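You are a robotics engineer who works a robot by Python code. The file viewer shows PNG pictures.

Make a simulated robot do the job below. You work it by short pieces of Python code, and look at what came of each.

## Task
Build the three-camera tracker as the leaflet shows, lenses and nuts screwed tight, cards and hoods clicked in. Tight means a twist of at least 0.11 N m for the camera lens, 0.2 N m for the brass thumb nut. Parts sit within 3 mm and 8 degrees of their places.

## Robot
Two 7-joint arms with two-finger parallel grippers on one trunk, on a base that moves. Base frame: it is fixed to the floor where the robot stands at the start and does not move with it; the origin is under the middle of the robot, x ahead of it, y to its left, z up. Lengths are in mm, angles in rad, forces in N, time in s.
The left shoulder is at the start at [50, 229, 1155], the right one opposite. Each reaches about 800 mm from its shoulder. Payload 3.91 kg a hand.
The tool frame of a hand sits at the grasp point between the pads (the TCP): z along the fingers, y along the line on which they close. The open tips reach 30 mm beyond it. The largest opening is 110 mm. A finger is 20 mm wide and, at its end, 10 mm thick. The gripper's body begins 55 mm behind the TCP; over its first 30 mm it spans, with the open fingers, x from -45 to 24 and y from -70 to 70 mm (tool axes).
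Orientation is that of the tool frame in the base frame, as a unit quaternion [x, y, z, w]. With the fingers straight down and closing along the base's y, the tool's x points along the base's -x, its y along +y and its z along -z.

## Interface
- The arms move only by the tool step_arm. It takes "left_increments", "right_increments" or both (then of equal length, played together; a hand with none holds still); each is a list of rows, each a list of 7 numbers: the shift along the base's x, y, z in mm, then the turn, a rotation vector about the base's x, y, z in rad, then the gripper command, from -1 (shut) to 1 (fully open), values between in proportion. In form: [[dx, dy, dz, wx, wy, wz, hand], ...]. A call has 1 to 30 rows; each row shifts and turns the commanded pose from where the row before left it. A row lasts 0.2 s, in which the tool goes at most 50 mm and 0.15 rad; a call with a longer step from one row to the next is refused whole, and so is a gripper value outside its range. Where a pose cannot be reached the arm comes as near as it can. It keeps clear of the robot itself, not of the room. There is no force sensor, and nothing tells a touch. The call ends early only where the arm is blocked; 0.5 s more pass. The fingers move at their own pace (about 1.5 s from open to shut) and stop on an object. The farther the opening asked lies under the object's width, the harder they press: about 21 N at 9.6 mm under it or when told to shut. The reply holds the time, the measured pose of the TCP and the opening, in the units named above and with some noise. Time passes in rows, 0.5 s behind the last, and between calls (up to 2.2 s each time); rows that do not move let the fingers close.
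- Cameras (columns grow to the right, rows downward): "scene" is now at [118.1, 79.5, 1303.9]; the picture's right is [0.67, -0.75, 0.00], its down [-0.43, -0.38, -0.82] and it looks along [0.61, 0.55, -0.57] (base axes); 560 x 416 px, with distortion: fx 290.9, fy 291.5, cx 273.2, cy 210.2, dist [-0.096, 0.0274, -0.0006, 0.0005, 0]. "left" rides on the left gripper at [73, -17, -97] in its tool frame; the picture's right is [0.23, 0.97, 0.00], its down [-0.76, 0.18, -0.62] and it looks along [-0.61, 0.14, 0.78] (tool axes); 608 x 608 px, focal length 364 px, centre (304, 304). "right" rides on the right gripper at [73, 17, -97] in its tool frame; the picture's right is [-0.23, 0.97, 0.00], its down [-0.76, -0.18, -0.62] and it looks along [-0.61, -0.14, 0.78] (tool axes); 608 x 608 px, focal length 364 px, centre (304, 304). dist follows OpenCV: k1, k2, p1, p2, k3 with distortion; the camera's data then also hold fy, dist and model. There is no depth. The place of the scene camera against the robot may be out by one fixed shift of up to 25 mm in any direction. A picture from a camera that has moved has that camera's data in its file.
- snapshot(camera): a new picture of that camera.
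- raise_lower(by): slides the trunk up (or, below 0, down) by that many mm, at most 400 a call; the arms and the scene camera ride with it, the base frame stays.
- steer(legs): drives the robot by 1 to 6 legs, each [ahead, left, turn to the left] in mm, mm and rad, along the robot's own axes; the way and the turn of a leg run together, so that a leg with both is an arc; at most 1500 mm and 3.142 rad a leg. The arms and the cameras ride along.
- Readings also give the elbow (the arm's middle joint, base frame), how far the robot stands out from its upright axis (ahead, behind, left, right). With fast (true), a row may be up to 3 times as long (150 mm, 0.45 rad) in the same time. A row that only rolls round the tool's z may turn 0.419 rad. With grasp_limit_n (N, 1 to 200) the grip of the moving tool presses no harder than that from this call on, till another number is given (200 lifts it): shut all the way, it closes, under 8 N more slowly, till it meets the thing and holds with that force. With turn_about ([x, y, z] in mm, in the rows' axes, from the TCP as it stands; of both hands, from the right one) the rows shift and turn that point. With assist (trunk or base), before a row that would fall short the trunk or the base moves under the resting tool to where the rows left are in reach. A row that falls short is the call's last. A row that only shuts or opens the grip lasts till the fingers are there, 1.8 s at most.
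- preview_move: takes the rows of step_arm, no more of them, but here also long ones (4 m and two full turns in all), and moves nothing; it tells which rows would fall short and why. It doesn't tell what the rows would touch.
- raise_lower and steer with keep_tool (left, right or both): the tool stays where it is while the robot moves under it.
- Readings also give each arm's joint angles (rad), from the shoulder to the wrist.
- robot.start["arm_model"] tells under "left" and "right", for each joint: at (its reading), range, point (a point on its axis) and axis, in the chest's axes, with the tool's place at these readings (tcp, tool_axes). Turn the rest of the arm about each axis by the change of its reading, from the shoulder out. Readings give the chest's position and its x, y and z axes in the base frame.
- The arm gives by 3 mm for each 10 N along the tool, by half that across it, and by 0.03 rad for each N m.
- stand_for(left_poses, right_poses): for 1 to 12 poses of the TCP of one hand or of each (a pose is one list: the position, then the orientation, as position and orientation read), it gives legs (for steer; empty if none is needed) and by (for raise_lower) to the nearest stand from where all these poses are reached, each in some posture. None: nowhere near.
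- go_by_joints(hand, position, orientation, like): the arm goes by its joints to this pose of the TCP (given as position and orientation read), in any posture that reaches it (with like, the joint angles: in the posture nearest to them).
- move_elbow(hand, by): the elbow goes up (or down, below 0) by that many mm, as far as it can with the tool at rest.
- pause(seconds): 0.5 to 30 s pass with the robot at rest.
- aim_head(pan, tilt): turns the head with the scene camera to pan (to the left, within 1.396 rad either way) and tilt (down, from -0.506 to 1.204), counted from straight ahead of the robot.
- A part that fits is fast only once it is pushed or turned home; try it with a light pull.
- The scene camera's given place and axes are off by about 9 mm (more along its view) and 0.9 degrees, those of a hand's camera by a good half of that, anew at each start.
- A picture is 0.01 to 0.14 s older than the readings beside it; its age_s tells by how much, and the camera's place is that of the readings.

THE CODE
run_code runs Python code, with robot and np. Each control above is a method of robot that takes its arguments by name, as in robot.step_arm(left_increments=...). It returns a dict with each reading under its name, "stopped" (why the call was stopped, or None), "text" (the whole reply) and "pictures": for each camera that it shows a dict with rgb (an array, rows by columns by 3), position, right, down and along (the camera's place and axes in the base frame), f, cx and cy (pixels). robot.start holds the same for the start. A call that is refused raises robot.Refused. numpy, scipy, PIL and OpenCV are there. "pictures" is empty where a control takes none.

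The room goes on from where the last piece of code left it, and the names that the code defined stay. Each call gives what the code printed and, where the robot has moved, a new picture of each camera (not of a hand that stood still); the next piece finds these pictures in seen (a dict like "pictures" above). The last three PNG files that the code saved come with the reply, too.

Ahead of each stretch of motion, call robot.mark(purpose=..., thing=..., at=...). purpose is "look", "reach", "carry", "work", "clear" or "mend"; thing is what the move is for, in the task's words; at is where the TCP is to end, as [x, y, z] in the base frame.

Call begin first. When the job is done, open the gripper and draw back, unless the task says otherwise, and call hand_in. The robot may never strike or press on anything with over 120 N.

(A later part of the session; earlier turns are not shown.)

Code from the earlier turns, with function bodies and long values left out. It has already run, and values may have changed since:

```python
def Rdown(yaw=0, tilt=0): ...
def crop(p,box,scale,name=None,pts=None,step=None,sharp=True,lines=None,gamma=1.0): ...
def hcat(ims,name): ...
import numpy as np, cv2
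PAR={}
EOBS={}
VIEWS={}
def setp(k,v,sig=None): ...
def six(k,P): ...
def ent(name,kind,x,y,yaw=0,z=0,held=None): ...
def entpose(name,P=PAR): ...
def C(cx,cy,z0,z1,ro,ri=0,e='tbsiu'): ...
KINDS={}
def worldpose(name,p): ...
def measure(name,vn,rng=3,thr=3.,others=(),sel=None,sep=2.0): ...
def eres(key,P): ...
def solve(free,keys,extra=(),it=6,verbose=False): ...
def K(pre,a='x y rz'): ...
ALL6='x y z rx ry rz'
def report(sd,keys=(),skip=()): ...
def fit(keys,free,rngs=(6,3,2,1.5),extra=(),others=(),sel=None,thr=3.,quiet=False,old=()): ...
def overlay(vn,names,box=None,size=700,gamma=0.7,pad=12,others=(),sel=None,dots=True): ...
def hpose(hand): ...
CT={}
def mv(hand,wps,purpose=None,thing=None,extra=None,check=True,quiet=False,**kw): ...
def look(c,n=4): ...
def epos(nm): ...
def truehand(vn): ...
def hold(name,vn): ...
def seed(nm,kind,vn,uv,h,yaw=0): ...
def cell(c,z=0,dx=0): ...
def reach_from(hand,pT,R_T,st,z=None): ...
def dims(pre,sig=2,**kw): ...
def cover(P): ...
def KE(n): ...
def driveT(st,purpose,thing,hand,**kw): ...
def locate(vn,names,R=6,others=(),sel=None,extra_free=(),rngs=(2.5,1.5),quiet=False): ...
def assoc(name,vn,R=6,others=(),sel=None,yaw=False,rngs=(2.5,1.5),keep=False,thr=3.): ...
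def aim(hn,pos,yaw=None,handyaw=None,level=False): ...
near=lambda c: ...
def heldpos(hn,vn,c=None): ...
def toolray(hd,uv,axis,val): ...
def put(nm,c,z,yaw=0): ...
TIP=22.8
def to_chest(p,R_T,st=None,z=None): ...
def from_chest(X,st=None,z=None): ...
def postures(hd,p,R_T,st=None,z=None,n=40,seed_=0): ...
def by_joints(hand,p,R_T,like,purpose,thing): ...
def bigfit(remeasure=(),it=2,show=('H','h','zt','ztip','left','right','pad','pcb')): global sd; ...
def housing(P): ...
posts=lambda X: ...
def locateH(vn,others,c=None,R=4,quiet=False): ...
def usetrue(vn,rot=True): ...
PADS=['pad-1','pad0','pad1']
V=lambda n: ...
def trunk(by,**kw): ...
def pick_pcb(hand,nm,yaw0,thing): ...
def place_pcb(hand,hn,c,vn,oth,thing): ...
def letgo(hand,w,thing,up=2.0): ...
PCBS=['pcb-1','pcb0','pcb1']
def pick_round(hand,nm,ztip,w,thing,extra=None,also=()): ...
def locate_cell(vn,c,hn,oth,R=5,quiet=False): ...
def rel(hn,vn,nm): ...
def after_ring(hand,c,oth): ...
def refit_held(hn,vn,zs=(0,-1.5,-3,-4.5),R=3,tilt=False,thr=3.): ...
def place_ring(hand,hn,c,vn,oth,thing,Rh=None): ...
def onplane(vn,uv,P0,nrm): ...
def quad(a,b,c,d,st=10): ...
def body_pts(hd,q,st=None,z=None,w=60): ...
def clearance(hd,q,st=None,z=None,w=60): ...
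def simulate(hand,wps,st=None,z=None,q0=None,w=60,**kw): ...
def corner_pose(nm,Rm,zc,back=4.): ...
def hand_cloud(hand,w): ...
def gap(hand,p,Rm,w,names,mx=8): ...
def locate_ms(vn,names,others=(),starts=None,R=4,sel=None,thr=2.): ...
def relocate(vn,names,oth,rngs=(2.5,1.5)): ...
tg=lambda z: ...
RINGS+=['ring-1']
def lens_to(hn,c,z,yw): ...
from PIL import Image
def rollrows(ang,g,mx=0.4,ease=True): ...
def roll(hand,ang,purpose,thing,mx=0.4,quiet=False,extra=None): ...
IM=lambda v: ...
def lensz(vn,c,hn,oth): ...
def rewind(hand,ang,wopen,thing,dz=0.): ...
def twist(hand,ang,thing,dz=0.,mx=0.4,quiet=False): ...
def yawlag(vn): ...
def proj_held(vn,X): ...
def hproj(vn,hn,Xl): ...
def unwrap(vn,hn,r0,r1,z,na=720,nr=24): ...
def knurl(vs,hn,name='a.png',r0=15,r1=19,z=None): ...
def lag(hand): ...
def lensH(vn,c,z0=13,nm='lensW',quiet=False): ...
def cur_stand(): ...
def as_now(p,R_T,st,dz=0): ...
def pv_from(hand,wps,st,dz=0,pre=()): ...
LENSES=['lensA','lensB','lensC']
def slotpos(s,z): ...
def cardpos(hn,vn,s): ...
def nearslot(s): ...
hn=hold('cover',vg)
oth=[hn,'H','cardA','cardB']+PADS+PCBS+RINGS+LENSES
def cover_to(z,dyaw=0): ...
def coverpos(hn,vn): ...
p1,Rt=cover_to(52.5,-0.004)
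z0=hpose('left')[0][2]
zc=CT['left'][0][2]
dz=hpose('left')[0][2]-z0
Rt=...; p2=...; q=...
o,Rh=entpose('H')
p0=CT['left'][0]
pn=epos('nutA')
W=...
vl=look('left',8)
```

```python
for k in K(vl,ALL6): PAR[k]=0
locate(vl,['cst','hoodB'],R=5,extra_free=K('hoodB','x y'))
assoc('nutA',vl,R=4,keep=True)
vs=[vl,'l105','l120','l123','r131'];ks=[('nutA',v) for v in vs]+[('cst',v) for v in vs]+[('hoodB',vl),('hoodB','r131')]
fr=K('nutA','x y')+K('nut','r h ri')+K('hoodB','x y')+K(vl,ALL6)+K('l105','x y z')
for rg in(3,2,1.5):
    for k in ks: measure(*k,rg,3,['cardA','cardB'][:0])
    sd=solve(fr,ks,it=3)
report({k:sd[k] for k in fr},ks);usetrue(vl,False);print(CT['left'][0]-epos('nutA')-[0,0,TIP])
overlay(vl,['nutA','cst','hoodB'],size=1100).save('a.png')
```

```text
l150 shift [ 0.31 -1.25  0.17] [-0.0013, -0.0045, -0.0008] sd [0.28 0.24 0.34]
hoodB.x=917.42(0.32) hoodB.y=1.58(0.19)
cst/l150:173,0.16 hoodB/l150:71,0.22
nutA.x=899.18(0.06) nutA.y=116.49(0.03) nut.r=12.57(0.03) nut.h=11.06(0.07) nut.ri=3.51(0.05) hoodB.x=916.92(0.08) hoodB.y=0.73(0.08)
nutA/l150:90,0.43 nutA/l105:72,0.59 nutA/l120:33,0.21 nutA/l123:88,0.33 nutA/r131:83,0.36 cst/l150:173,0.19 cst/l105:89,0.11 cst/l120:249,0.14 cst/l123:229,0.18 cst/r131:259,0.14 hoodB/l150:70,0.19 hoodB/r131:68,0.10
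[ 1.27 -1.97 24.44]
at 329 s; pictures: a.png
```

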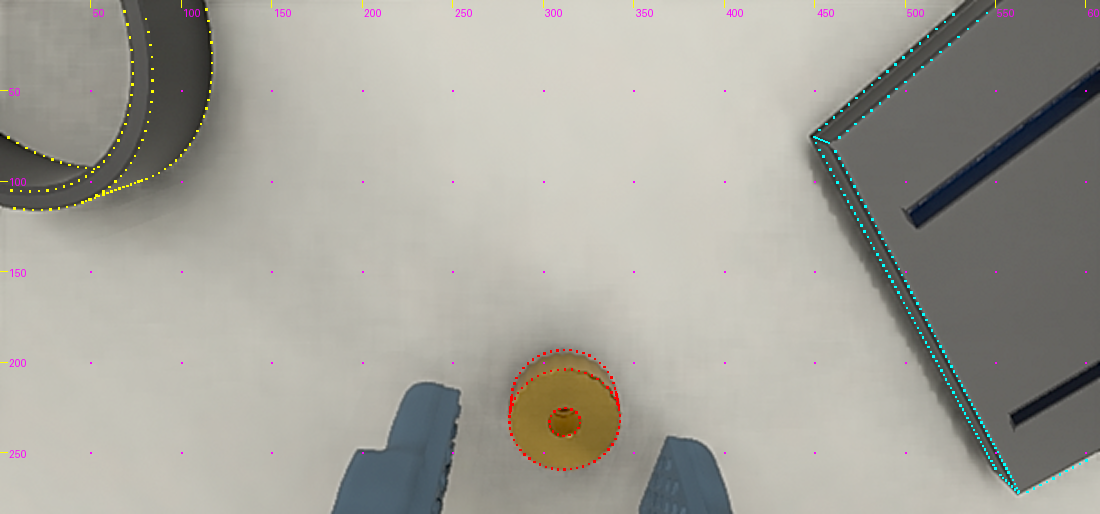

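```python
pn=epos('nutA')
mv('left',[((pn[0],pn[1],PAR['zt']+TIP+2.3),Rdown(0.6),None,9)],'reach','brass thumb nut (near)')
vh=look('left',8);locate(vh,['cst','nutA'],R=3);p,Rm=truehand(vh);print(p-pn-[0,0,TIP]);usetrue(vh,False)
mv('left',[((pn[0],pn[1],PAR['zt']+TIP+2.2),None,34,3),(None,None,0)],'work','grip the brass thumb nut',ease=False)
vg=look('left',8);locate(vg,['cst'],R=3);print(truehand(vg)[0]-pn-[0,0,TIP]);assoc('nutA',vg,R=3,keep=True);fit([('nutA',vg)],K('nutA','x y'),rngs=(2,1.5),quiet=True);print(epos('nutA')-pn)
hn=hold('nutA',vg);PAR[hn+'.rx']=PAR[hn+'.ry']=0;usetrue(vg,False)
overlay(vg,[hn],size=800,pad=25).save('a.png')
```

```text
t=330.7 left p=[900.21 118.99 832.44] yaw=0.607 err=[ 1.03  2.5  -0.18] rerr=[-0.0009, 0.0021, 0.0069] w=41.8 q=[1.48, 0.1, -1.62, 0.99, 1.53, -1.47, 1.5] elbow=[ 698.  338. 1056.] chest z=1085
l151 shift [-0.07 -2.47  0.56] [0.0002, 0.0036, -0.0007] sd [0.26 0.24 0.16]

cst/l151:172,0.10 nutA/l151:79,0.44
[0.65 0.02 2.53]
t=331.7 left p=[898.1  118.86 831.63] yaw=0.606 err=[-1.08  2.37 -0.9 ] rerr=[-0.0001, 0.0032, 0.006] w=24.9 q=[1.48, 0.11, -1.62, 1.0, 1.53, -1.47, 1.5] elbow=[ 699.  341. 1054.] chest z=1085
l152 shift [ 0.75 -1.3   0.18] [-0.0012, 0.0002, -0.0002] sd [0.32 0.26 0.46]

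cst/l152:169,0.09
[-0.33  0.93  1.41]
[-0.35  1.28  0.  ]
nutAh [0.279, 0.278, -24.212, -0.001, -0.004, -0.606]
at 332 s; pictures: scene, left, a.png
```

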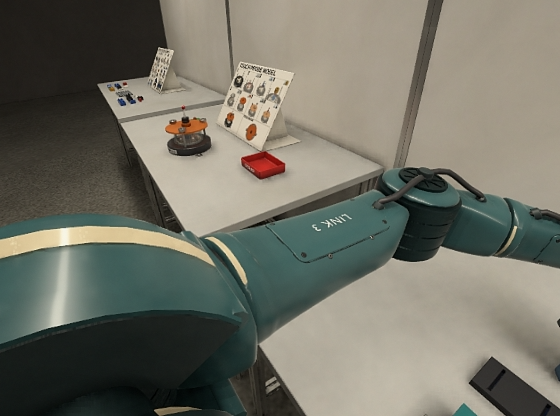

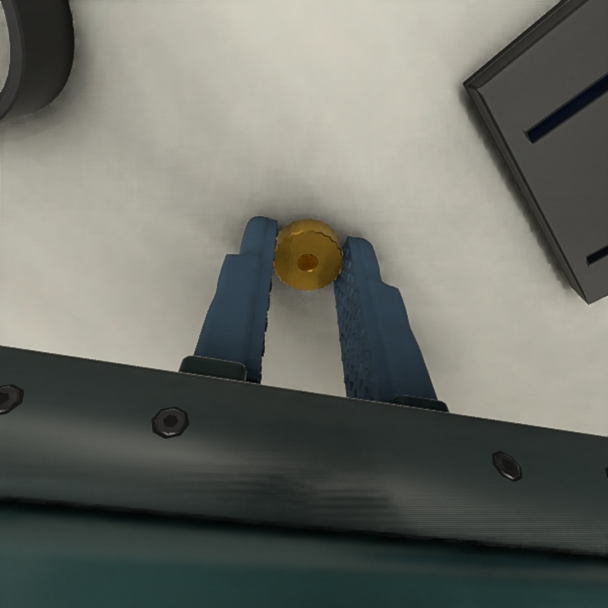

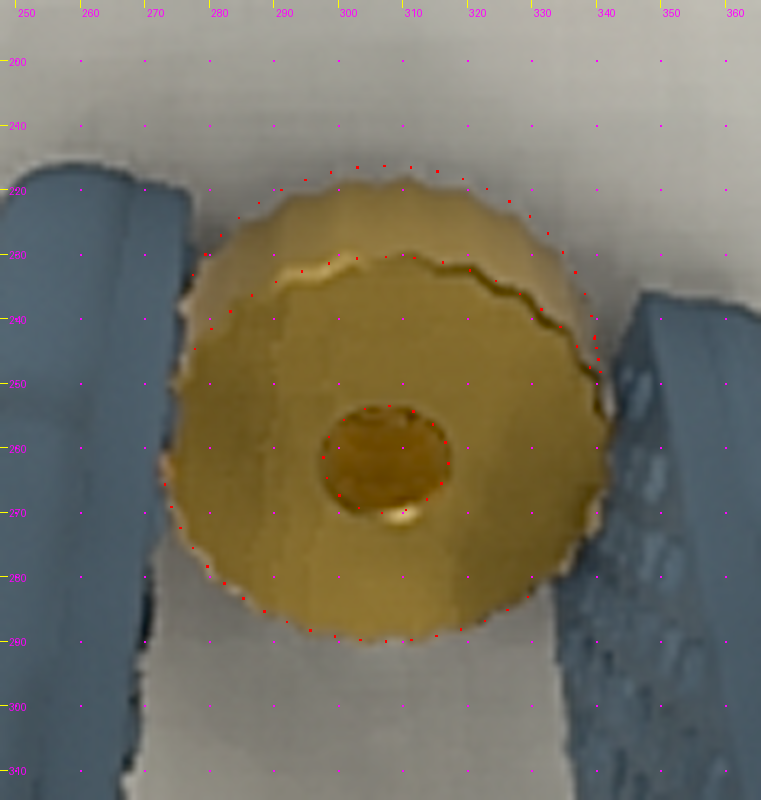

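```python
setp('nut.z0',1.8,1.)
KINDS['nut']=lambda P:[C(0,0,P['nut.z0'],P['nut.h'],P['nut.r'],P['nut.ri'],'tbsi')]
ks=[('nutA',v) for v in('l150','l151','l105','l120','l123','r131')]
pn_=epos('nutA').copy();PAR['nutA.x'],PAR['nutA.y']=pn[0],pn[1]
fr=K('nutA','x y')+K('nut','r h ri z0')
for rg in(2,1.5,1.5):
    for k in ks: measure(*k,rg,3)
    sd=solve(fr,ks,it=3)
report({k:sd[k] for k in fr},ks)
fit([(hn,vg)],K(hn,'x y'),rngs=(2,1.5));print(six(hn,PAR))
print([k for k in VIEWS][-8:])
ALLP=['H','cover','cardA','cardB']+PADS+PCBS+RINGS+LENSES
vc='l148'
for rg in(2,1.5,1.5):
    for n in ['H','cover','lensB','lensA']: measure(n,vc,rg,2,[x for x in ALLP if x!=n])
    sd=solve(K(vc,ALL6)+K('cover','x y z rz')+K('lensB','x y')+K('lensA','x y'),[(n,vc) for n in ['H','cover','lensB','lensA']],it=3)
o,Rh=entpose('H');print('cover',(epos('cover')-o)@Rh,PAR['cover.rz']-PAR['H.rz'],'lensB',(epos('lensB')-o)@Rh,'lensA',(epos('lensA')-o)@Rh)
overlay(vc,['H','cover','lensB'],box=(90,90,500,330),size=1300,others=ALLP).save('a.png')
```

```text
nutA.x=899.08(0.04) nutA.y=116.49(0.02) nut.r=12.64(0.02) nut.h=11.09(0.05) nut.ri=3.53(0.04) nut.z0=2.20(0.08)
nutA/l150:90,0.25 nutA/l151:88,0.28 nutA/l105:69,0.60 nutA/l120:34,0.14 nutA/l123:91,0.23 nutA/r131:88,0.24
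nutAh.x=0.13(0.04) nutAh.y=0.23(0.06)
nutAh/l152:69,0.33
[  0.13   0.23 -24.21   0.     0.    -0.61]
['r145', 'l146', 'l147', 'l148', 'r149', 'l150', 'l151', 'l152']
cover [-0.46 -0.26 39.14] 0.003405210503318189 lensB [ 0.06  0.09 28.2 ] lensA [ -0.34 124.21  28.2 ]
at 332 s; pictures: a.png
```

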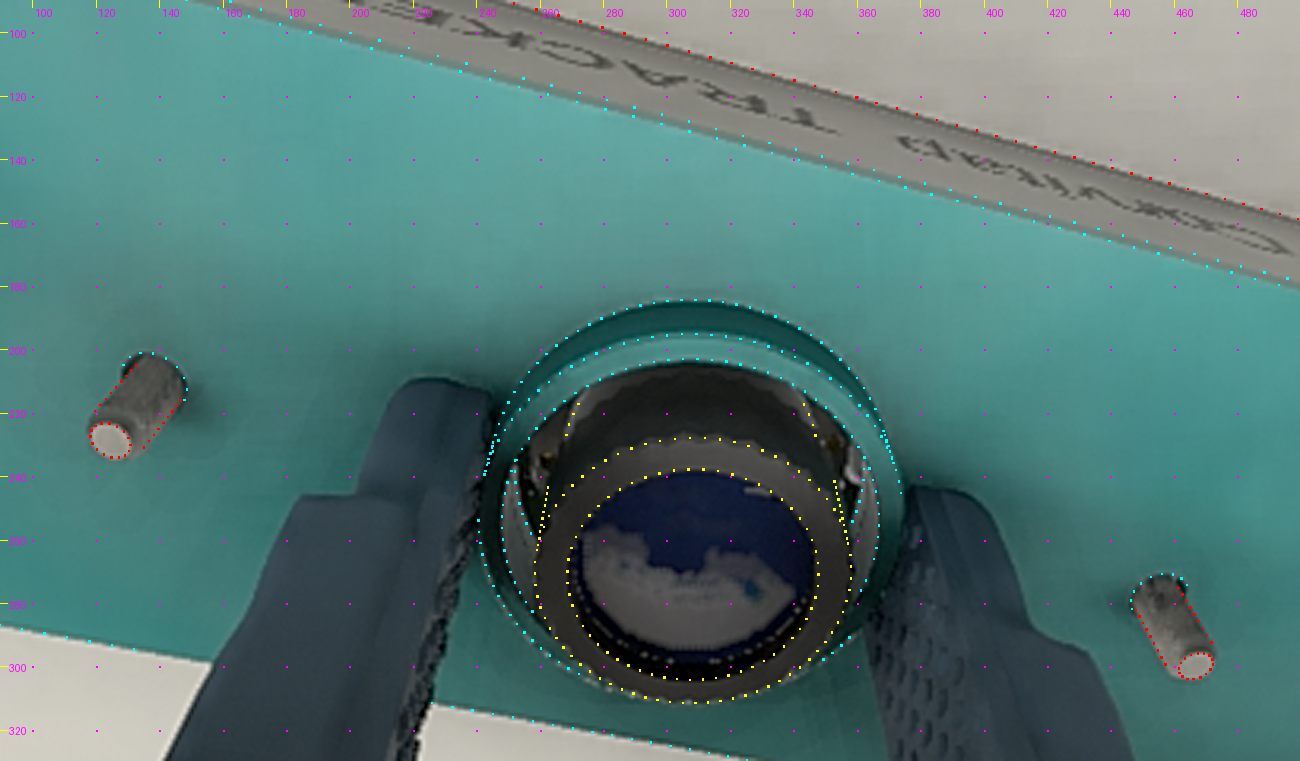

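```python
def studpos(s,z):
    o,Rh=entpose('H');return o+Rh@np.array([0,s*PAR['h.pit']/2,z])
def nut_to(hn,s,z,yw): return aim(hn,studpos(s,z),handyaw=yw)
def locate_top(vn,oth,starts=None,names=('cover','H','lensB','lensA','lensC')):
    names=[n for n in names];ok=[]
    for k in K(vn,ALL6): PAR[k]=0
    for n in names:
        try:
            measure(n,vn,4,2,[x for x in oth if x!=n])
            if len(EOBS[(n,vn)]['i'])>10: ok.append(n)
        except Exception: pass
    locate_ms(vn,ok,oth,starts or [(0,0,0),(-1.5,-1,0),(0,0,1.5),(0,0,-1.5)],R=4)
def nutpos(hn,vn,s):
    o,Rm=worldpose(hn,VIEWS[vn]);q=o-studpos(s,0);print('nut from stud',q,'lean',np.round(Rm[:2,2],4).tolist());return q
oth=[hn]+ALLP;p0=CT['left'][0];YS=1.12
pt,Rt=nut_to(hn,1,65,YS)
W=[(p0+[0,0,5],None,None,4),(p0+[-25,-6,45],Rdown(0.68),None,28),((725,72,908),Rdown(1.05),None,45),(pt+[6,1,8],Rt,None,30),(pt,Rt,None,8)]
mv('left',W,'carry','brass thumb nut to the left stud')
vl=look('left',8);locate_top(vl,oth);nutpos(hn,vl,1)
overlay(vl,['H','cover','lensB','lensA',hn],box=(100,0,520,400),size=1200,others=oth).save('a.png')
```

```text
t=334.6 left p=[668.69  61.32 897.05] yaw=1.122 err=[0.29 1.4  0.31] rerr=[0.0025, -0.0039, 0.0015] w=24.9 q=[1.6, 0.17, -1.58, 1.91, 1.6, -1.56, 2.86] elbow=[ 695.  358. 1093.] chest z=1083
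  start (0, 0, 0) -> [0.172, -1.861, -0.01, -0.001, 0.007, 0.004] score 221 res 0.45
  start (-1.5, -1, 0) -> [0.172, -1.861, -0.01, -0.001, 0.007, 0.004] score 221 res 0.45
  start (0, 0, 1.5) -> [0.172, -1.869, -0.01, -0.001, 0.007, 0.004] score 222 res 0.45
  start (0, 0, -1.5) -> [0.174, -1.865, -0.006, -0.001, 0.007, 0.004] score 222 res 0.45
nut from stud [-0.58 -0.46 65.14] lean [0.0033, -0.0016]
at 335 s; pictures: scene, left, a.png
```

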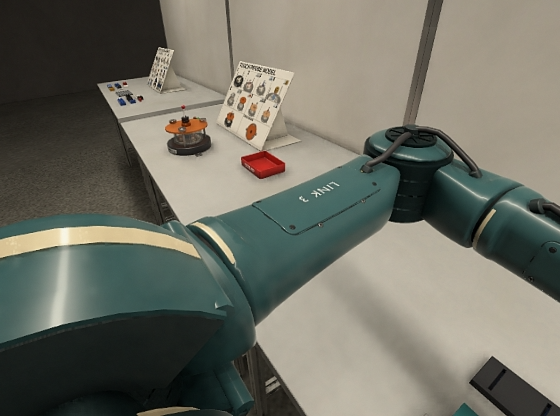

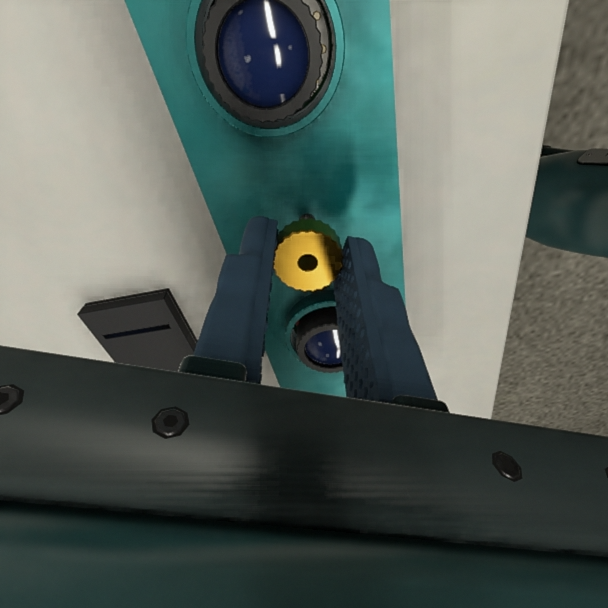

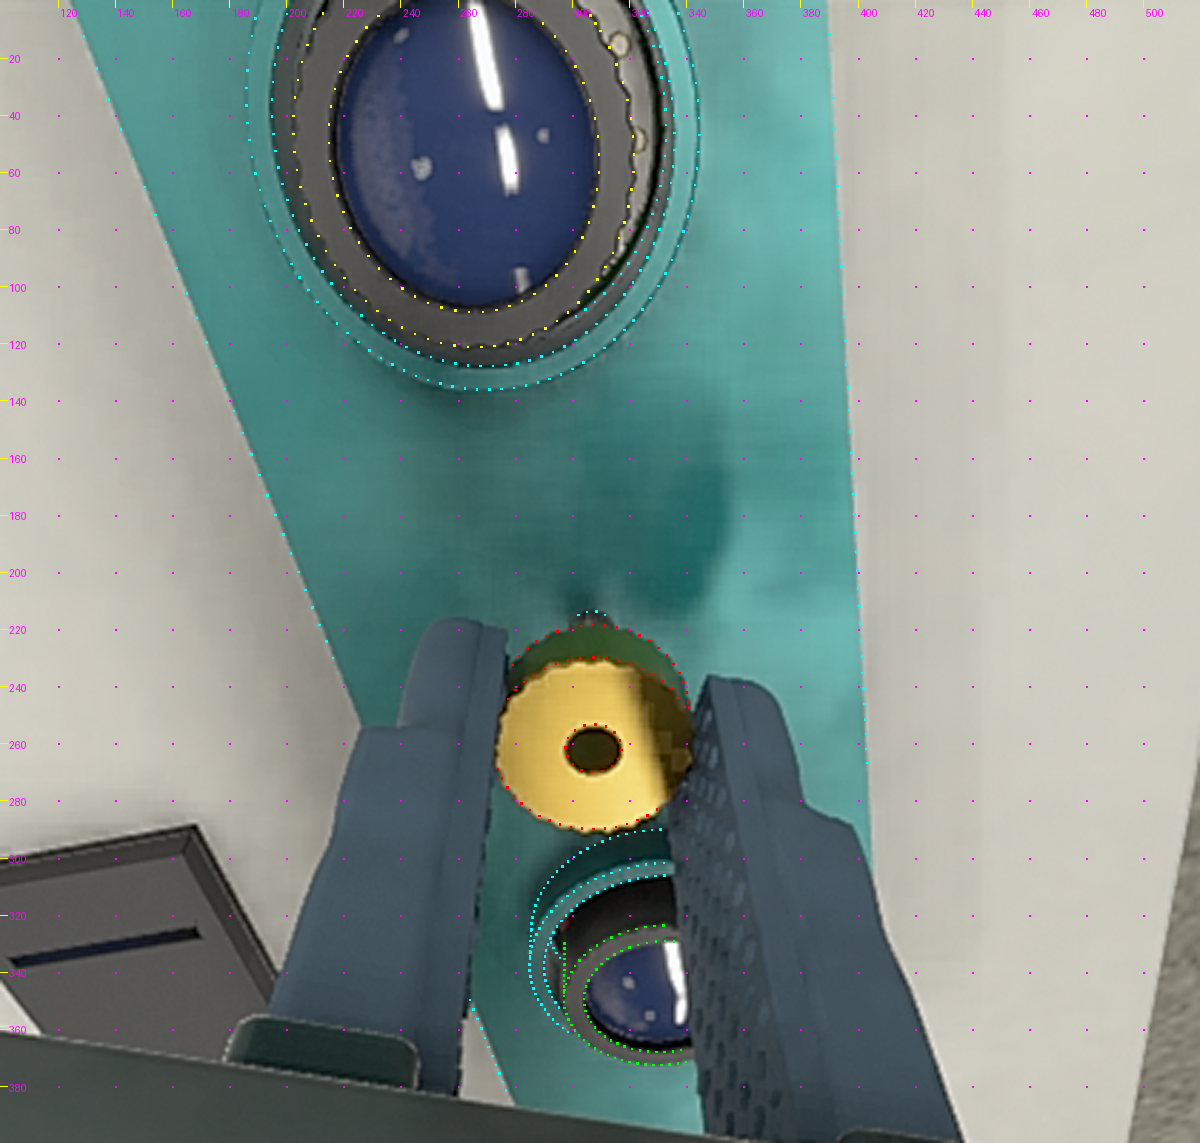

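```python
fit([(hn,vl)],K(hn,'x y'),rngs=(2,1.5));nutpos(hn,vl,1)
usetrue(vl,False)
pt,Rt=nut_to(hn,1,58.4,YS)
mv('left',[(pt,Rt,None,3)],'carry','brass thumb nut to the left stud')
vl=look('left',8);locate_top(vl,oth,[(0,-1.5,0),(0,-1.5,1.5)]);q=nutpos(hn,vl,1)
overlay(vl,['H','cover','lensB','lensA',hn],box=(100,0,520,400),size=1000,others=oth).save('a.png')
```

```text
nutAh.x=0.38(0.04) nutAh.y=0.37(0.04)
nutAh/l153:71,0.34
nut from stud [-0.61 -0.18 65.14] lean [0.0033, -0.0016]
t=335.7 left p=[669.12  61.76 890.16] yaw=1.123 err=[0.7  2.13 0.02] rerr=[0.0042, -0.0029, 0.0033] w=24.9 q=[1.59, 0.18, -1.59, 1.91, 1.58, -1.55, 2.86] elbow=[ 696.  360. 1089.] chest z=1083
  start (0, -1.5, 0) -> [0.405, -1.526, 0.079, -0.001, 0.005, 0.002] score 221 res 0.42
  start (0, -1.5, 1.5) -> [0.403, -1.535, 0.068, -0.001, 0.005, 0.002] score 222 res 0.42
nut from stud [ 0.4   0.56 58.33] lean [0.0022, -0.0029]
at 336 s; pictures: scene, left, a.png
```

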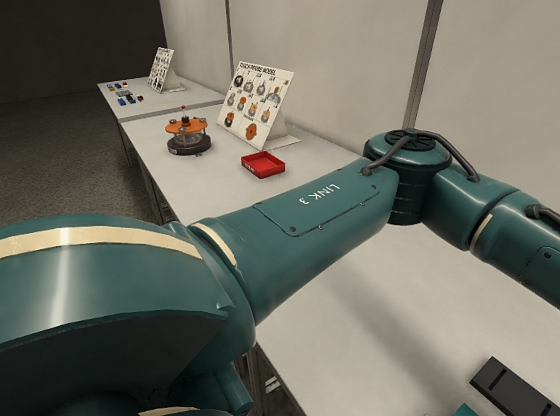

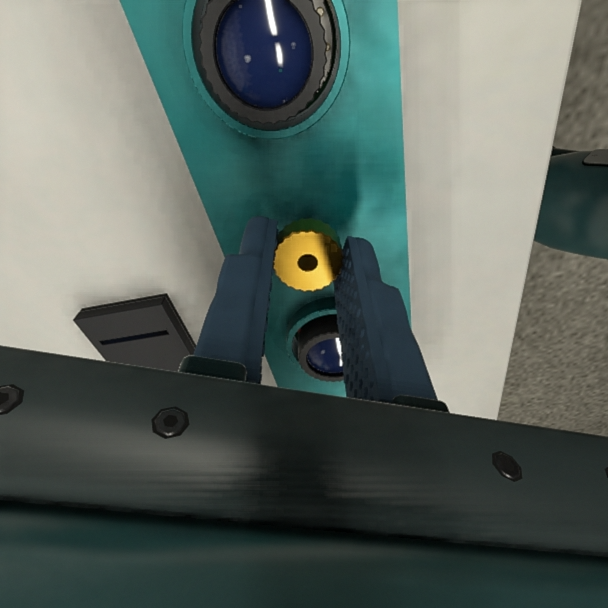

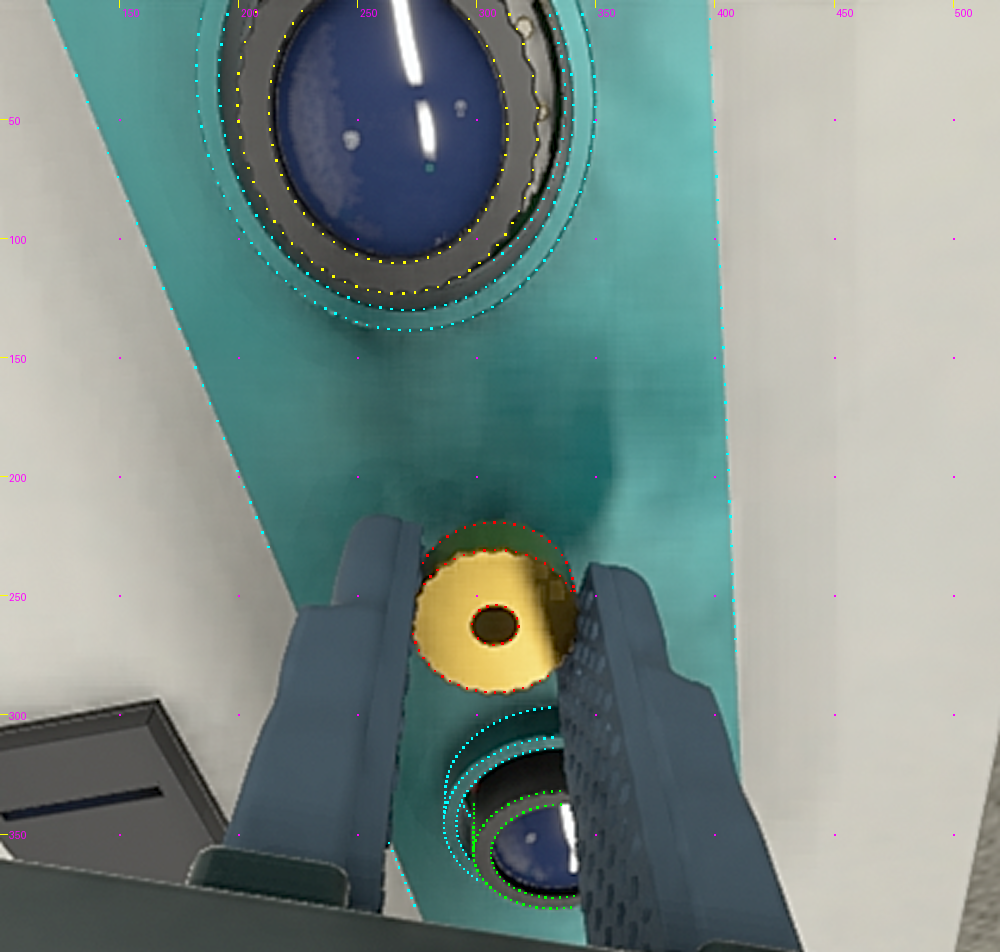

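```python
usetrue(vl,False)
p1,Rt=nut_to(hn,1,57.8,YS);p2,_=nut_to(hn,1,53.0,YS)
mv('left',[(p1,Rt,None,1.2),(p2,Rt,None,1.3)],'carry','brass thumb nut onto the left stud',ease=False)
vl=look('left',8);locate_top(vl,oth,[(0,-1.5,0),(0,-1.5,1.5)]);q=nutpos(hn,vl,1);yawlag(vl)
crop(IM(vl),(260,200,360,310),8,'a.png',gamma=0.7)
```

```text
t=337.0 left p=[668.68  60.74 884.74] yaw=1.124 err=[0.27 1.11 0.01] rerr=[0.0038, -0.0039, 0.0043] w=24.9 q=[1.58, 0.17, -1.6, 1.91, 1.57, -1.54, 2.86] elbow=[ 696.  360. 1086.] chest z=1083
  start (0, -1.5, 0) -> [0.22, -1.363, -0.015, -0.001, 0.006, 0.001] score 195 res 0.50
  start (0, -1.5, 1.5) -> [0.219, -1.363, -0.017, -0.001, 0.006, 0.001] score 195 res 0.50
nut from stud [-0.28 -0.22 52.86] lean [0.0026, -0.0032]
true rot err [0.0033, 0.0026, 0.0052] true pos err [-0.22 -0.3  -0.14]
at 337 s; pictures: scene, left, a.png
```

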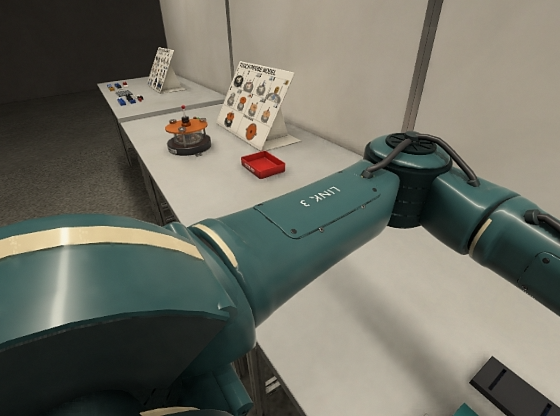

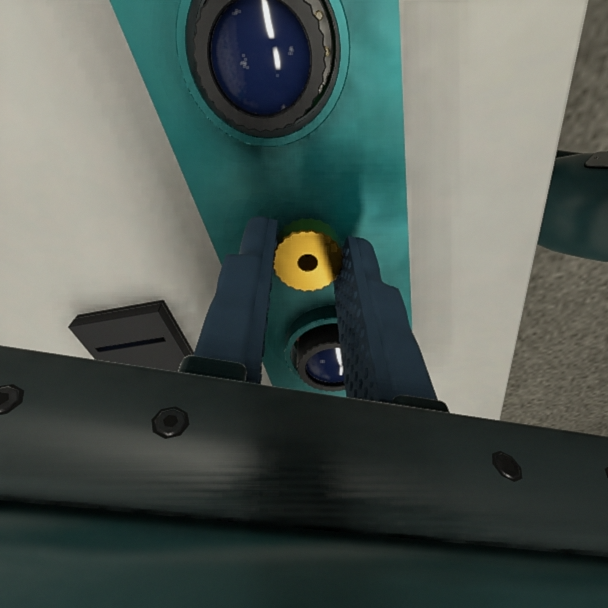

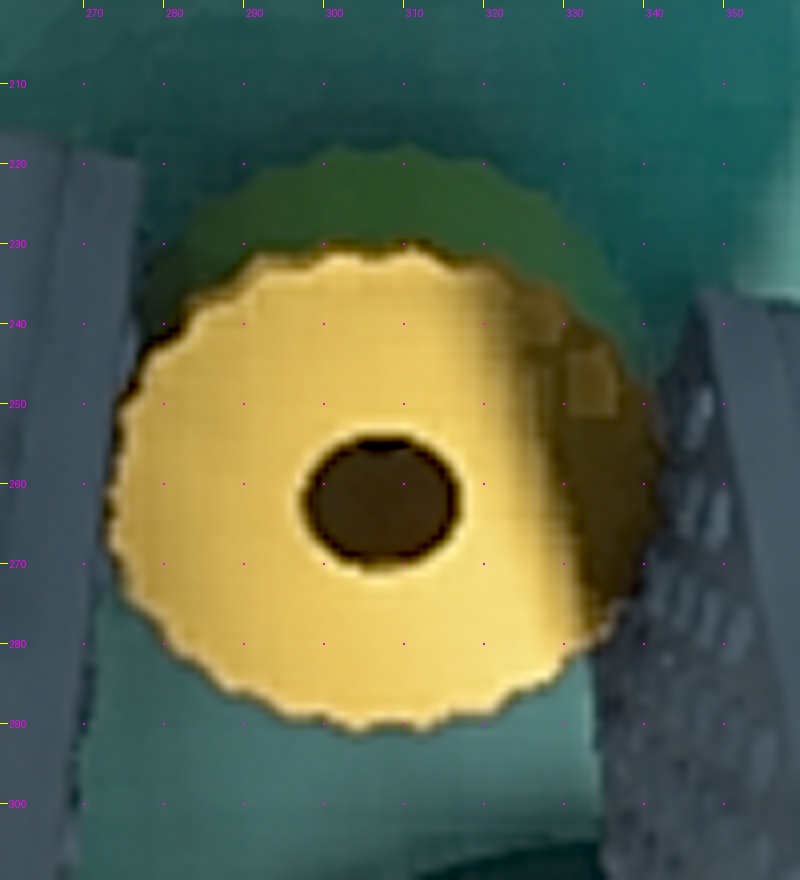

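```python
for dz in(-4.5,-3.8):
    z0=hpose('left')[0][2]
    mv('left',[(CT['left'][0]+[0.1,0.1,dz],None,None,1.5)],'carry','brass thumb nut onto the left stud',ease=False)
    print('moved',hpose('left')[0][2]-z0)
    vl=look('left',8);locate_top(vl,oth,[(0,-1.5,0),(0,-1.5,1.5)]);q=nutpos(hn,vl,1);yawlag(vl)
    if truehand(vl)[0][2]-CT['left'][0][2]>0.8: break
crop(IM(vl),(260,200,360,310),8,'a.png',gamma=0.7)
```

```text
t=338.2 left p=[668.98  61.3  880.34] yaw=1.124 err=[0.47 1.57 0.1 ] rerr=[0.0049, -0.0047, 0.0042] w=24.9 q=[1.57, 0.17, -1.61, 1.91, 1.56, -1.54, 2.86] elbow=[ 698.  363. 1084.] chest z=1083
moved -4.404262173308439
  start (0, -1.5, 0) -> [0.003, -1.561, 0.357, -0.002, 0.008, 0.001] score 180 res 0.51
  start (0, -1.5, 1.5) -> [0.003, -1.562, 0.357, -0.002, 0.008, 0.001] score 180 res 0.51
nut from stud [-0.34 -0.05 48.69] lean [0.0028, -0.0025]
true rot err [0.0025, 0.0028, 0.0056] true pos err [-0.37 -0.21  0.19]
t=338.9 left p=[668.73  62.08 879.34] yaw=1.127 err=[0.11 2.25 2.9 ] rerr=[0.0038, -0.0035, 0.0069] w=24.9 q=[1.57, 0.17, -1.61, 1.91, 1.55, -1.53, 2.86] elbow=[ 698.  362. 1080.] chest z=1083
moved -1.0042725507244086
  start (0, -1.5, 0) -> [0.069, -1.982, 0.336, -0.002, 0.006, -0.001] score 175 res 0.52
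  start (0, -1.5, 1.5) -> [0.07, -1.999, 0.314, -0.002, 0.006, -0.001] score 175 res 0.52
nut from stud [-0.24  0.24 47.67] lean [0.0028, -0.0015]
true rot err [0.0015, 0.0028, 0.0058] true pos err [-0.37  0.01  2.97]
at 339 s; pictures: scene, left, a.png
```

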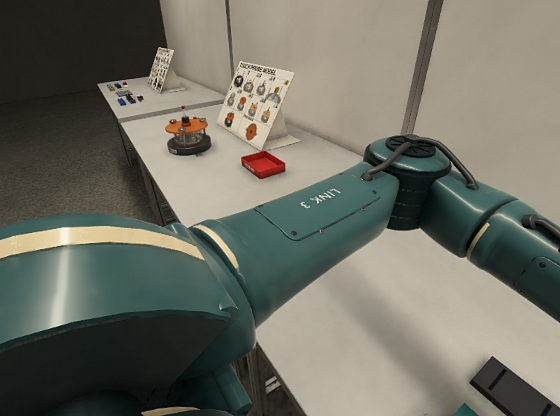

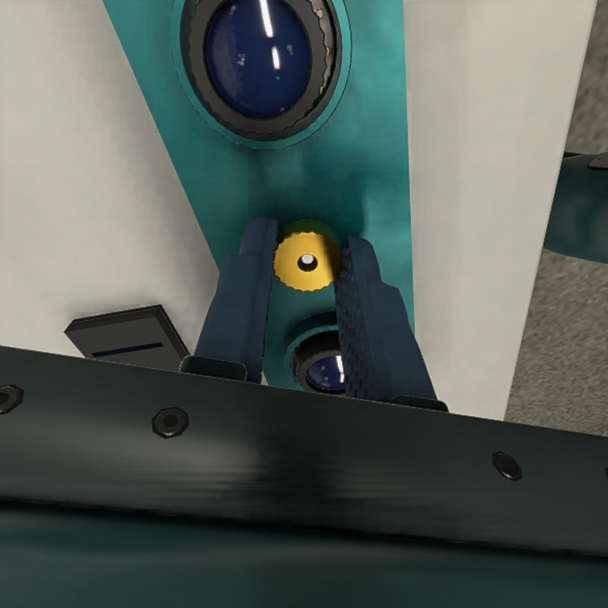

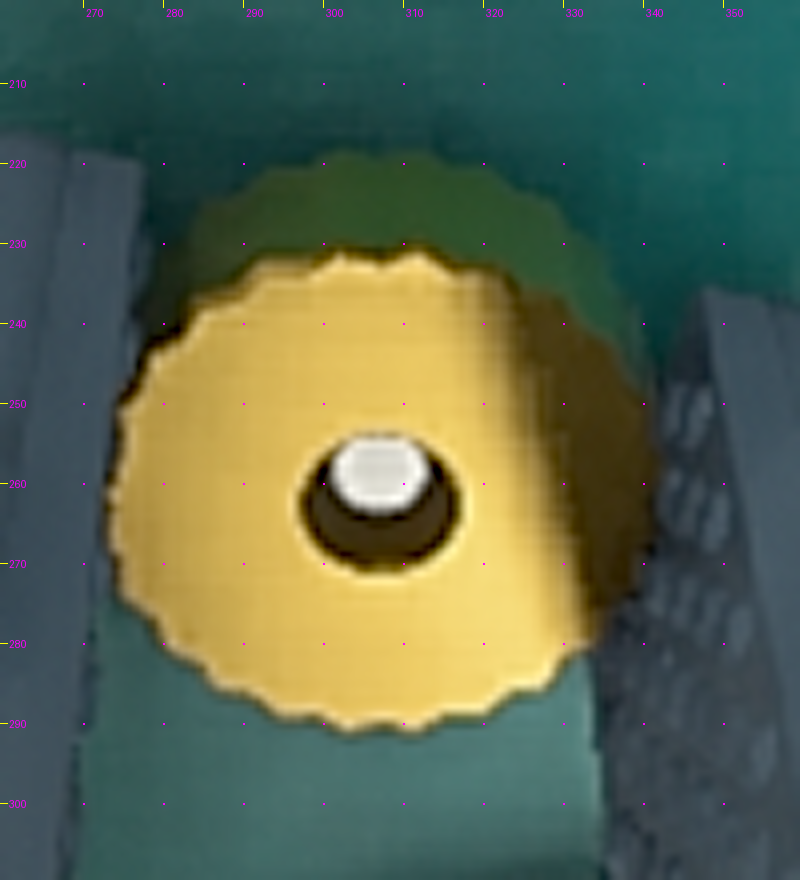

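```python
def nutH(vn,s,z0,quiet=False):
    q=studpos(s,0);ent('nutW','nut',q[0],q[1],0,z0);best=None
    for dz in(0,-1.5,1.5):
        PAR['nutW.z']=z0+dz
        for rg in(3,2,1.5):
            measure('nutW',vn,rg,2,[],lambda X:X[:,2]>PAR['nut.h']-0.5);solve(['nutW.z'],[('nutW',vn)],it=3)
        e=np.abs(eres(('nutW',vn),PAR));sc=np.exp(-(e/0.5)**2).sum()
        if best is None or sc>best[0]: best=(sc,PAR['nutW.z'],np.median(e),len(e))
    PAR['nutW.z']=best[1];print(vn,'nut bottom %.2f res %.2f n %d'%best[1:]);return best[1]
def nutcrops(vs,name='a.png'):
    hcat([crop(IM(v),(265,212,350,300),min(8,1400/85/len(vs)),gamma=0.7) for v in vs],name)
def nknurl(vs,name='b.png'):
    U=[]
    for v in vs:
        try: assoc(hn,v,R=3,keep=True);fit([(hn,v)],K(hn,'x y'),rngs=(2,1.5),quiet=True,sel=lambda X:X[:,2]>PAR['nut.h']-0.5)
        except Exception as e: print(e)
        U.append(unwrap(v,hn,10.8,14.3,PAR['nut.h']))
    im=np.vstack([np.vstack([np.clip((np.clip(u,0,None)/220)**0.6*255,0,255),np.full((2,720),255)]) for u in U]).astype(np.uint8)
    Image.fromarray(im).resize((1440,im.shape[0]*4),Image.BICUBIC).save(name)
vs=[vl];nutH(vl,1,47.7);SK=5.65
twist('left',-SK,'screw down the brass thumb nut')
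vl=look('left',8);locate_top(vl,oth,[(0,-1.5,0),(0,-1.5,1.5)]);q=nutpos(hn,vl,1);yawlag(vl);nutH(vl,1,46.5);vs.append(vl)
nutcrops(vs);nknurl(vs)
```

```text
l157 nut bottom 48.03 res 0.34 n 47
t=342.5 left p=[668.82  61.1  879.08] yaw=1.762 err=[0.2  1.27 2.64] rerr=[0.0036, 0.001, 0.0087] w=24.6 q=[1.58, 0.17, -1.64, 1.91, 1.56, -1.51, -2.79] elbow=[ 697.  364. 1087.] chest z=1087
  start (0, -1.5, 0) -> [0.467, -0.407, -0.681, -0.006, 0.007, 0.005] score 206 res 0.48
  start (0, -1.5, 1.5) -> [0.476, -0.377, -0.662, -0.007, 0.007, 0.005] score 206 res 0.49
nut from stud [-0.55  0.02 46.47] lean [0.0078, 0.003]
true rot err [-0.0029, 0.0078, 0.0134] true pos err [-0.29  0.1   1.77]
l158 nut bottom 47.07 res 0.44 n 47
at 342 s; pictures: scene, left, a.png, b.png
```

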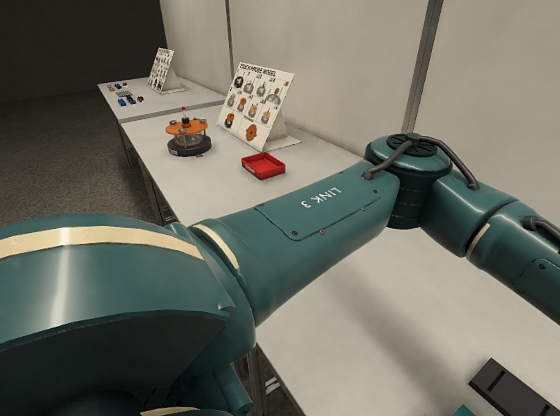

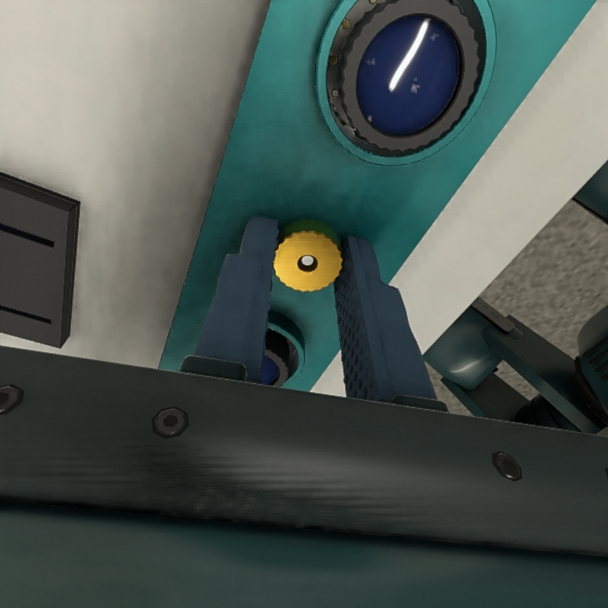

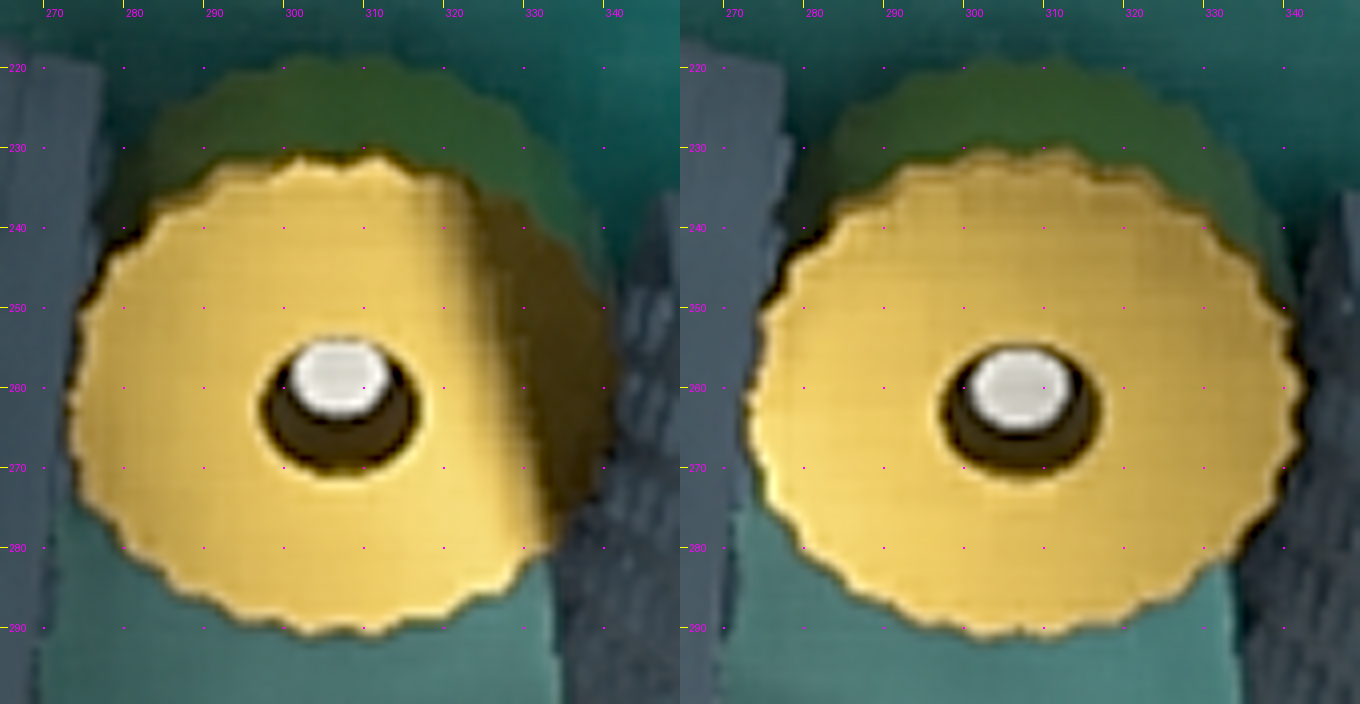

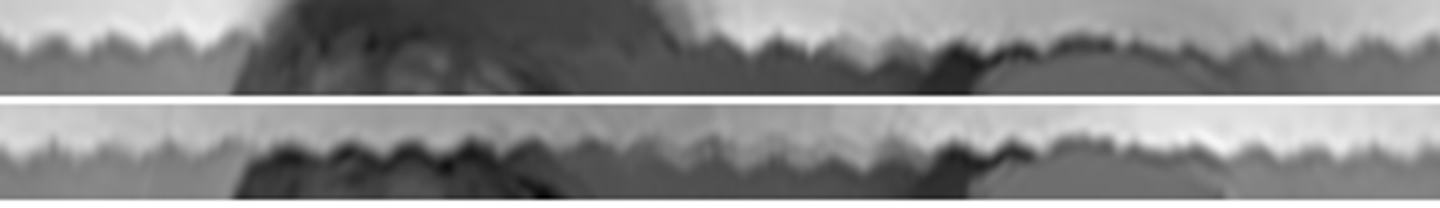

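```python
vs=[]
for k in range(2):
    rewind('left',SK,33,'screw down the brass thumb nut: wind the wrist back and grip again')
    vs.append(look('left',4))
    twist('left',-SK,'screw down the brass thumb nut',dz=-0.7)
    vl=look('left',8);locate_top(vl,oth,[(0,-1,0),(0,-1,-1.5)]);yawlag(vl);nutH(vl,1,45.7-1.1*k);vs.append(vl);print('tips above cover',truehand(vl)[0][2]-TIP-PAR['zt']-43.05)
nutcrops(vs);nknurl(vs)
```

```text
t=346.8 left p=[668.04  62.06 876.84] yaw=1.122 err=[-0.58  2.23  0.4 ] rerr=[0.0032, -0.0003, 0.0023] w=25.2 q=[1.57, 0.17, -1.62, 1.91, 1.56, -1.53, 2.86] elbow=[ 697.  359. 1081.] chest z=1081
t=350.4 left p=[667.55  60.11 876.33] yaw=1.755 err=[-1.07  0.28  0.59] rerr=[-0.0007, -0.0007, 0.0019] w=24.9 q=[1.57, 0.17, -1.63, 1.91, 1.54, -1.52, -2.79] elbow=[ 695.  358. 1085.] chest z=1087
  start (0, -1, 0) -> [1.799, 0.341, -0.453, -0.006, 0.005, 0.007] score 205 res 0.49
  start (0, -1, -1.5) -> [1.799, 0.339, -0.456, -0.006, 0.005, 0.007] score 205 res 0.49
true rot err [-0.0066, 0.0047, 0.0091] true pos err [-0.25 -0.18 -0.07]
l160 nut bottom 46.28 res 0.35 n 47
tips above cover 2.2878488387909357
t=354.7 left p=[669.26  61.03 875.95] yaw=1.120 err=[0.65 1.2  0.21] rerr=[0.0046, -0.0007, 0.0001] w=24.9 q=[1.56, 0.17, -1.62, 1.91, 1.54, -1.53, 2.86] elbow=[ 699.  359. 1076.] chest z=1085
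t=358.3 left p=[667.79  60.6  873.31] yaw=1.761 err=[-0.83  0.78 -1.73] rerr=[0.0054, 0.0012, 0.0074] w=24.9 q=[1.58, 0.17, -1.64, 1.9, 1.55, -1.5, -2.79] elbow=[ 698.  360. 1087.] chest z=1086
  start (0, -1, 0) -> [1.467, -0.109, 0.955, -0.007, 0.006, 0.004] score 197 res 0.53
  start (0, -1, -1.5) -> [-1.063, 0.736, -3.095, 0.007, 0.006, -0.008] score 126 res 0.52
true rot err [-0.0016, 0.0075, 0.011] true pos err [-0.21 -0.14 -1.03]
l162 nut bottom 45.39 res 0.51 n 49
tips above cover 0.6349372472147508
at 358 s; pictures: scene, left, a.png, b.png
```

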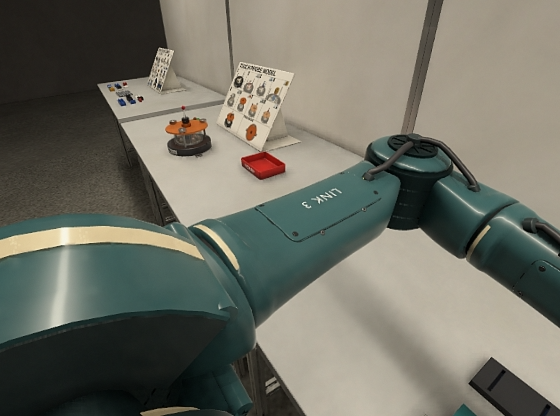

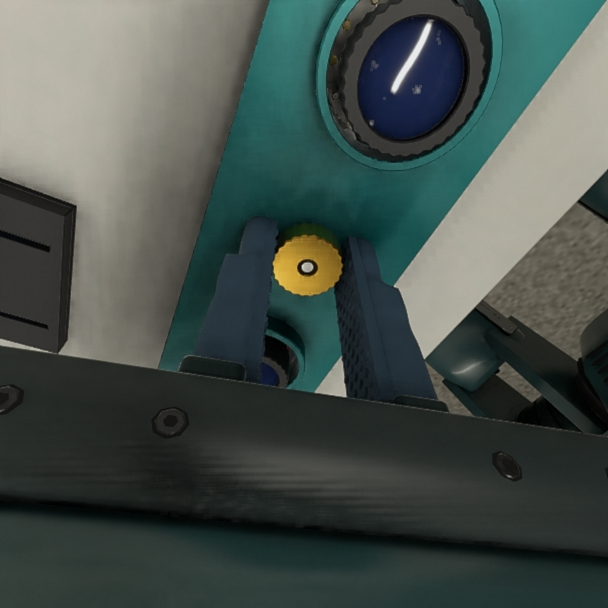

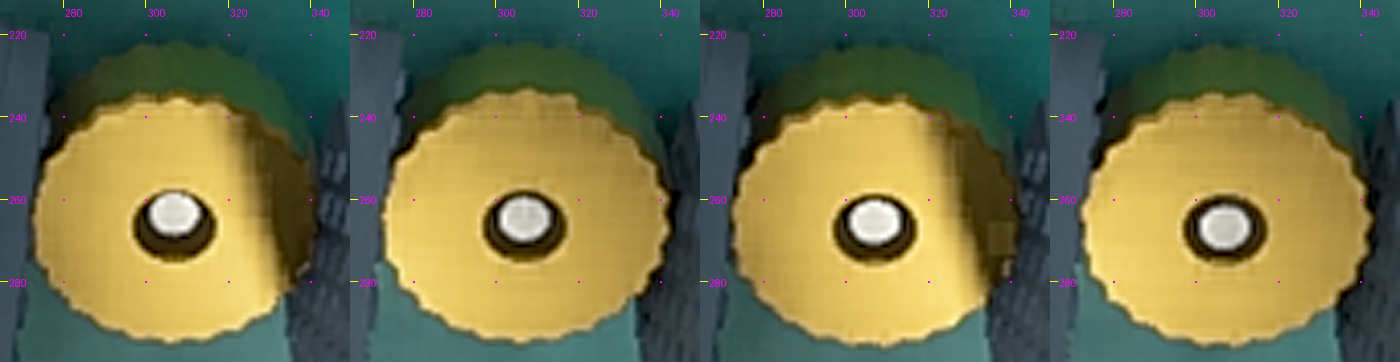

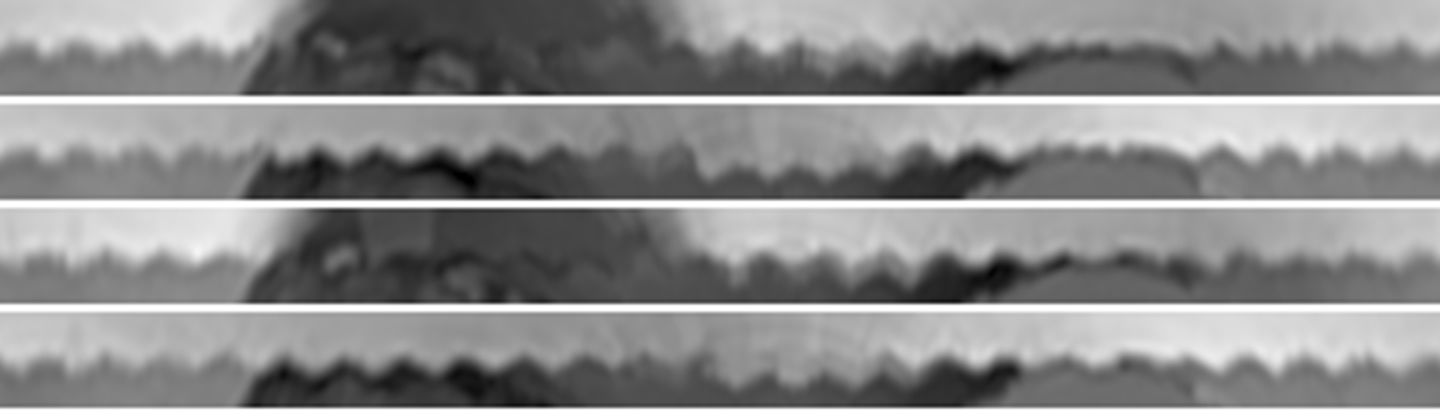

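```python
vs=[]
for k in range(2):
    rewind('left',SK,33,'screw down the brass thumb nut: wind the wrist back and grip again',dz=0.9 if k==0 else 0)
    vs.append(look('left',4))
    twist('left',-SK,'screw down the brass thumb nut')
    vl=look('left',8);locate_top(vl,oth,[(1,0,0),(1,0,1.5)]);yawlag(vl);z1=nutH(vl,1,44.5-0.9*k);vs.append(vl);print('tips above cover',truehand(vl)[0][2]-TIP-PAR['zt']-43.05)
    if z1<43.6: break
nutcrops(vs);nknurl(vs)
```

```text
t=362.6 left p=[668.64  60.42 876.8 ] yaw=1.127 err=[0.02 0.59 0.86] rerr=[0.0007, 0.0033, 0.0071] w=24.8 q=[1.56, 0.17, -1.61, 1.91, 1.55, -1.53, 2.86] elbow=[ 695.  361. 1077.] chest z=1084
t=366.7 left p=[668.03  61.06 875.43] yaw=1.757 err=[-0.58  1.23 -0.51] rerr=[0.0024, 0.0021, 0.0037] w=24.7 q=[1.57, 0.17, -1.64, 1.91, 1.55, -1.51, -2.79] elbow=[ 698.  362. 1085.] chest z=1086
  start (1, 0, 0) -> [1.293, -0.717, 0.131, -0.009, 0.005, 0.006] score 205 res 0.51
  start (1, 0, 1.5) -> [1.292, -0.74, 0.122, -0.009, 0.005, 0.006] score 205 res 0.51
true rot err [-0.0061, 0.0073, 0.0093] true pos err [-0.16 -0.53 -0.77]
l164 nut bottom 44.63 res 0.54 n 49
tips above cover 1.7941463438999818
t=371.9 left p=[669.04  60.84 876.97] yaw=1.127 err=[0.42 1.01 1.04] rerr=[0.0027, 0.0014, 0.007] w=24.5 q=[1.56, 0.17, -1.62, 1.91, 1.54, -1.52, 2.86] elbow=[ 697.  357. 1083.] chest z=1086
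t=375.6 left p=[667.89  59.69 876.21] yaw=1.761 err=[-0.72 -0.14  0.28] rerr=[0.0026, 0.0012, 0.0081] w=24.8 q=[1.59, 0.17, -1.64, 1.91, 1.57, -1.51, -2.78] elbow=[ 697.  361. 1086.] chest z=1084
  start (1, 0, 0) -> [1.466, 0.187, -0.093, -0.007, 0.005, 0.005] score 212 res 0.46
  start (1, 0, 1.5) -> [1.465, 0.188, -0.089, -0.007, 0.005, 0.005] score 211 res 0.46
true rot err [-0.004, 0.0066, 0.0129] true pos err [-0.09 -0.75 -0.07]
l166 nut bottom 44.09 res 0.49 n 48
tips above cover 2.4914208749756455
at 376 s; pictures: scene, a.png, b.png
```

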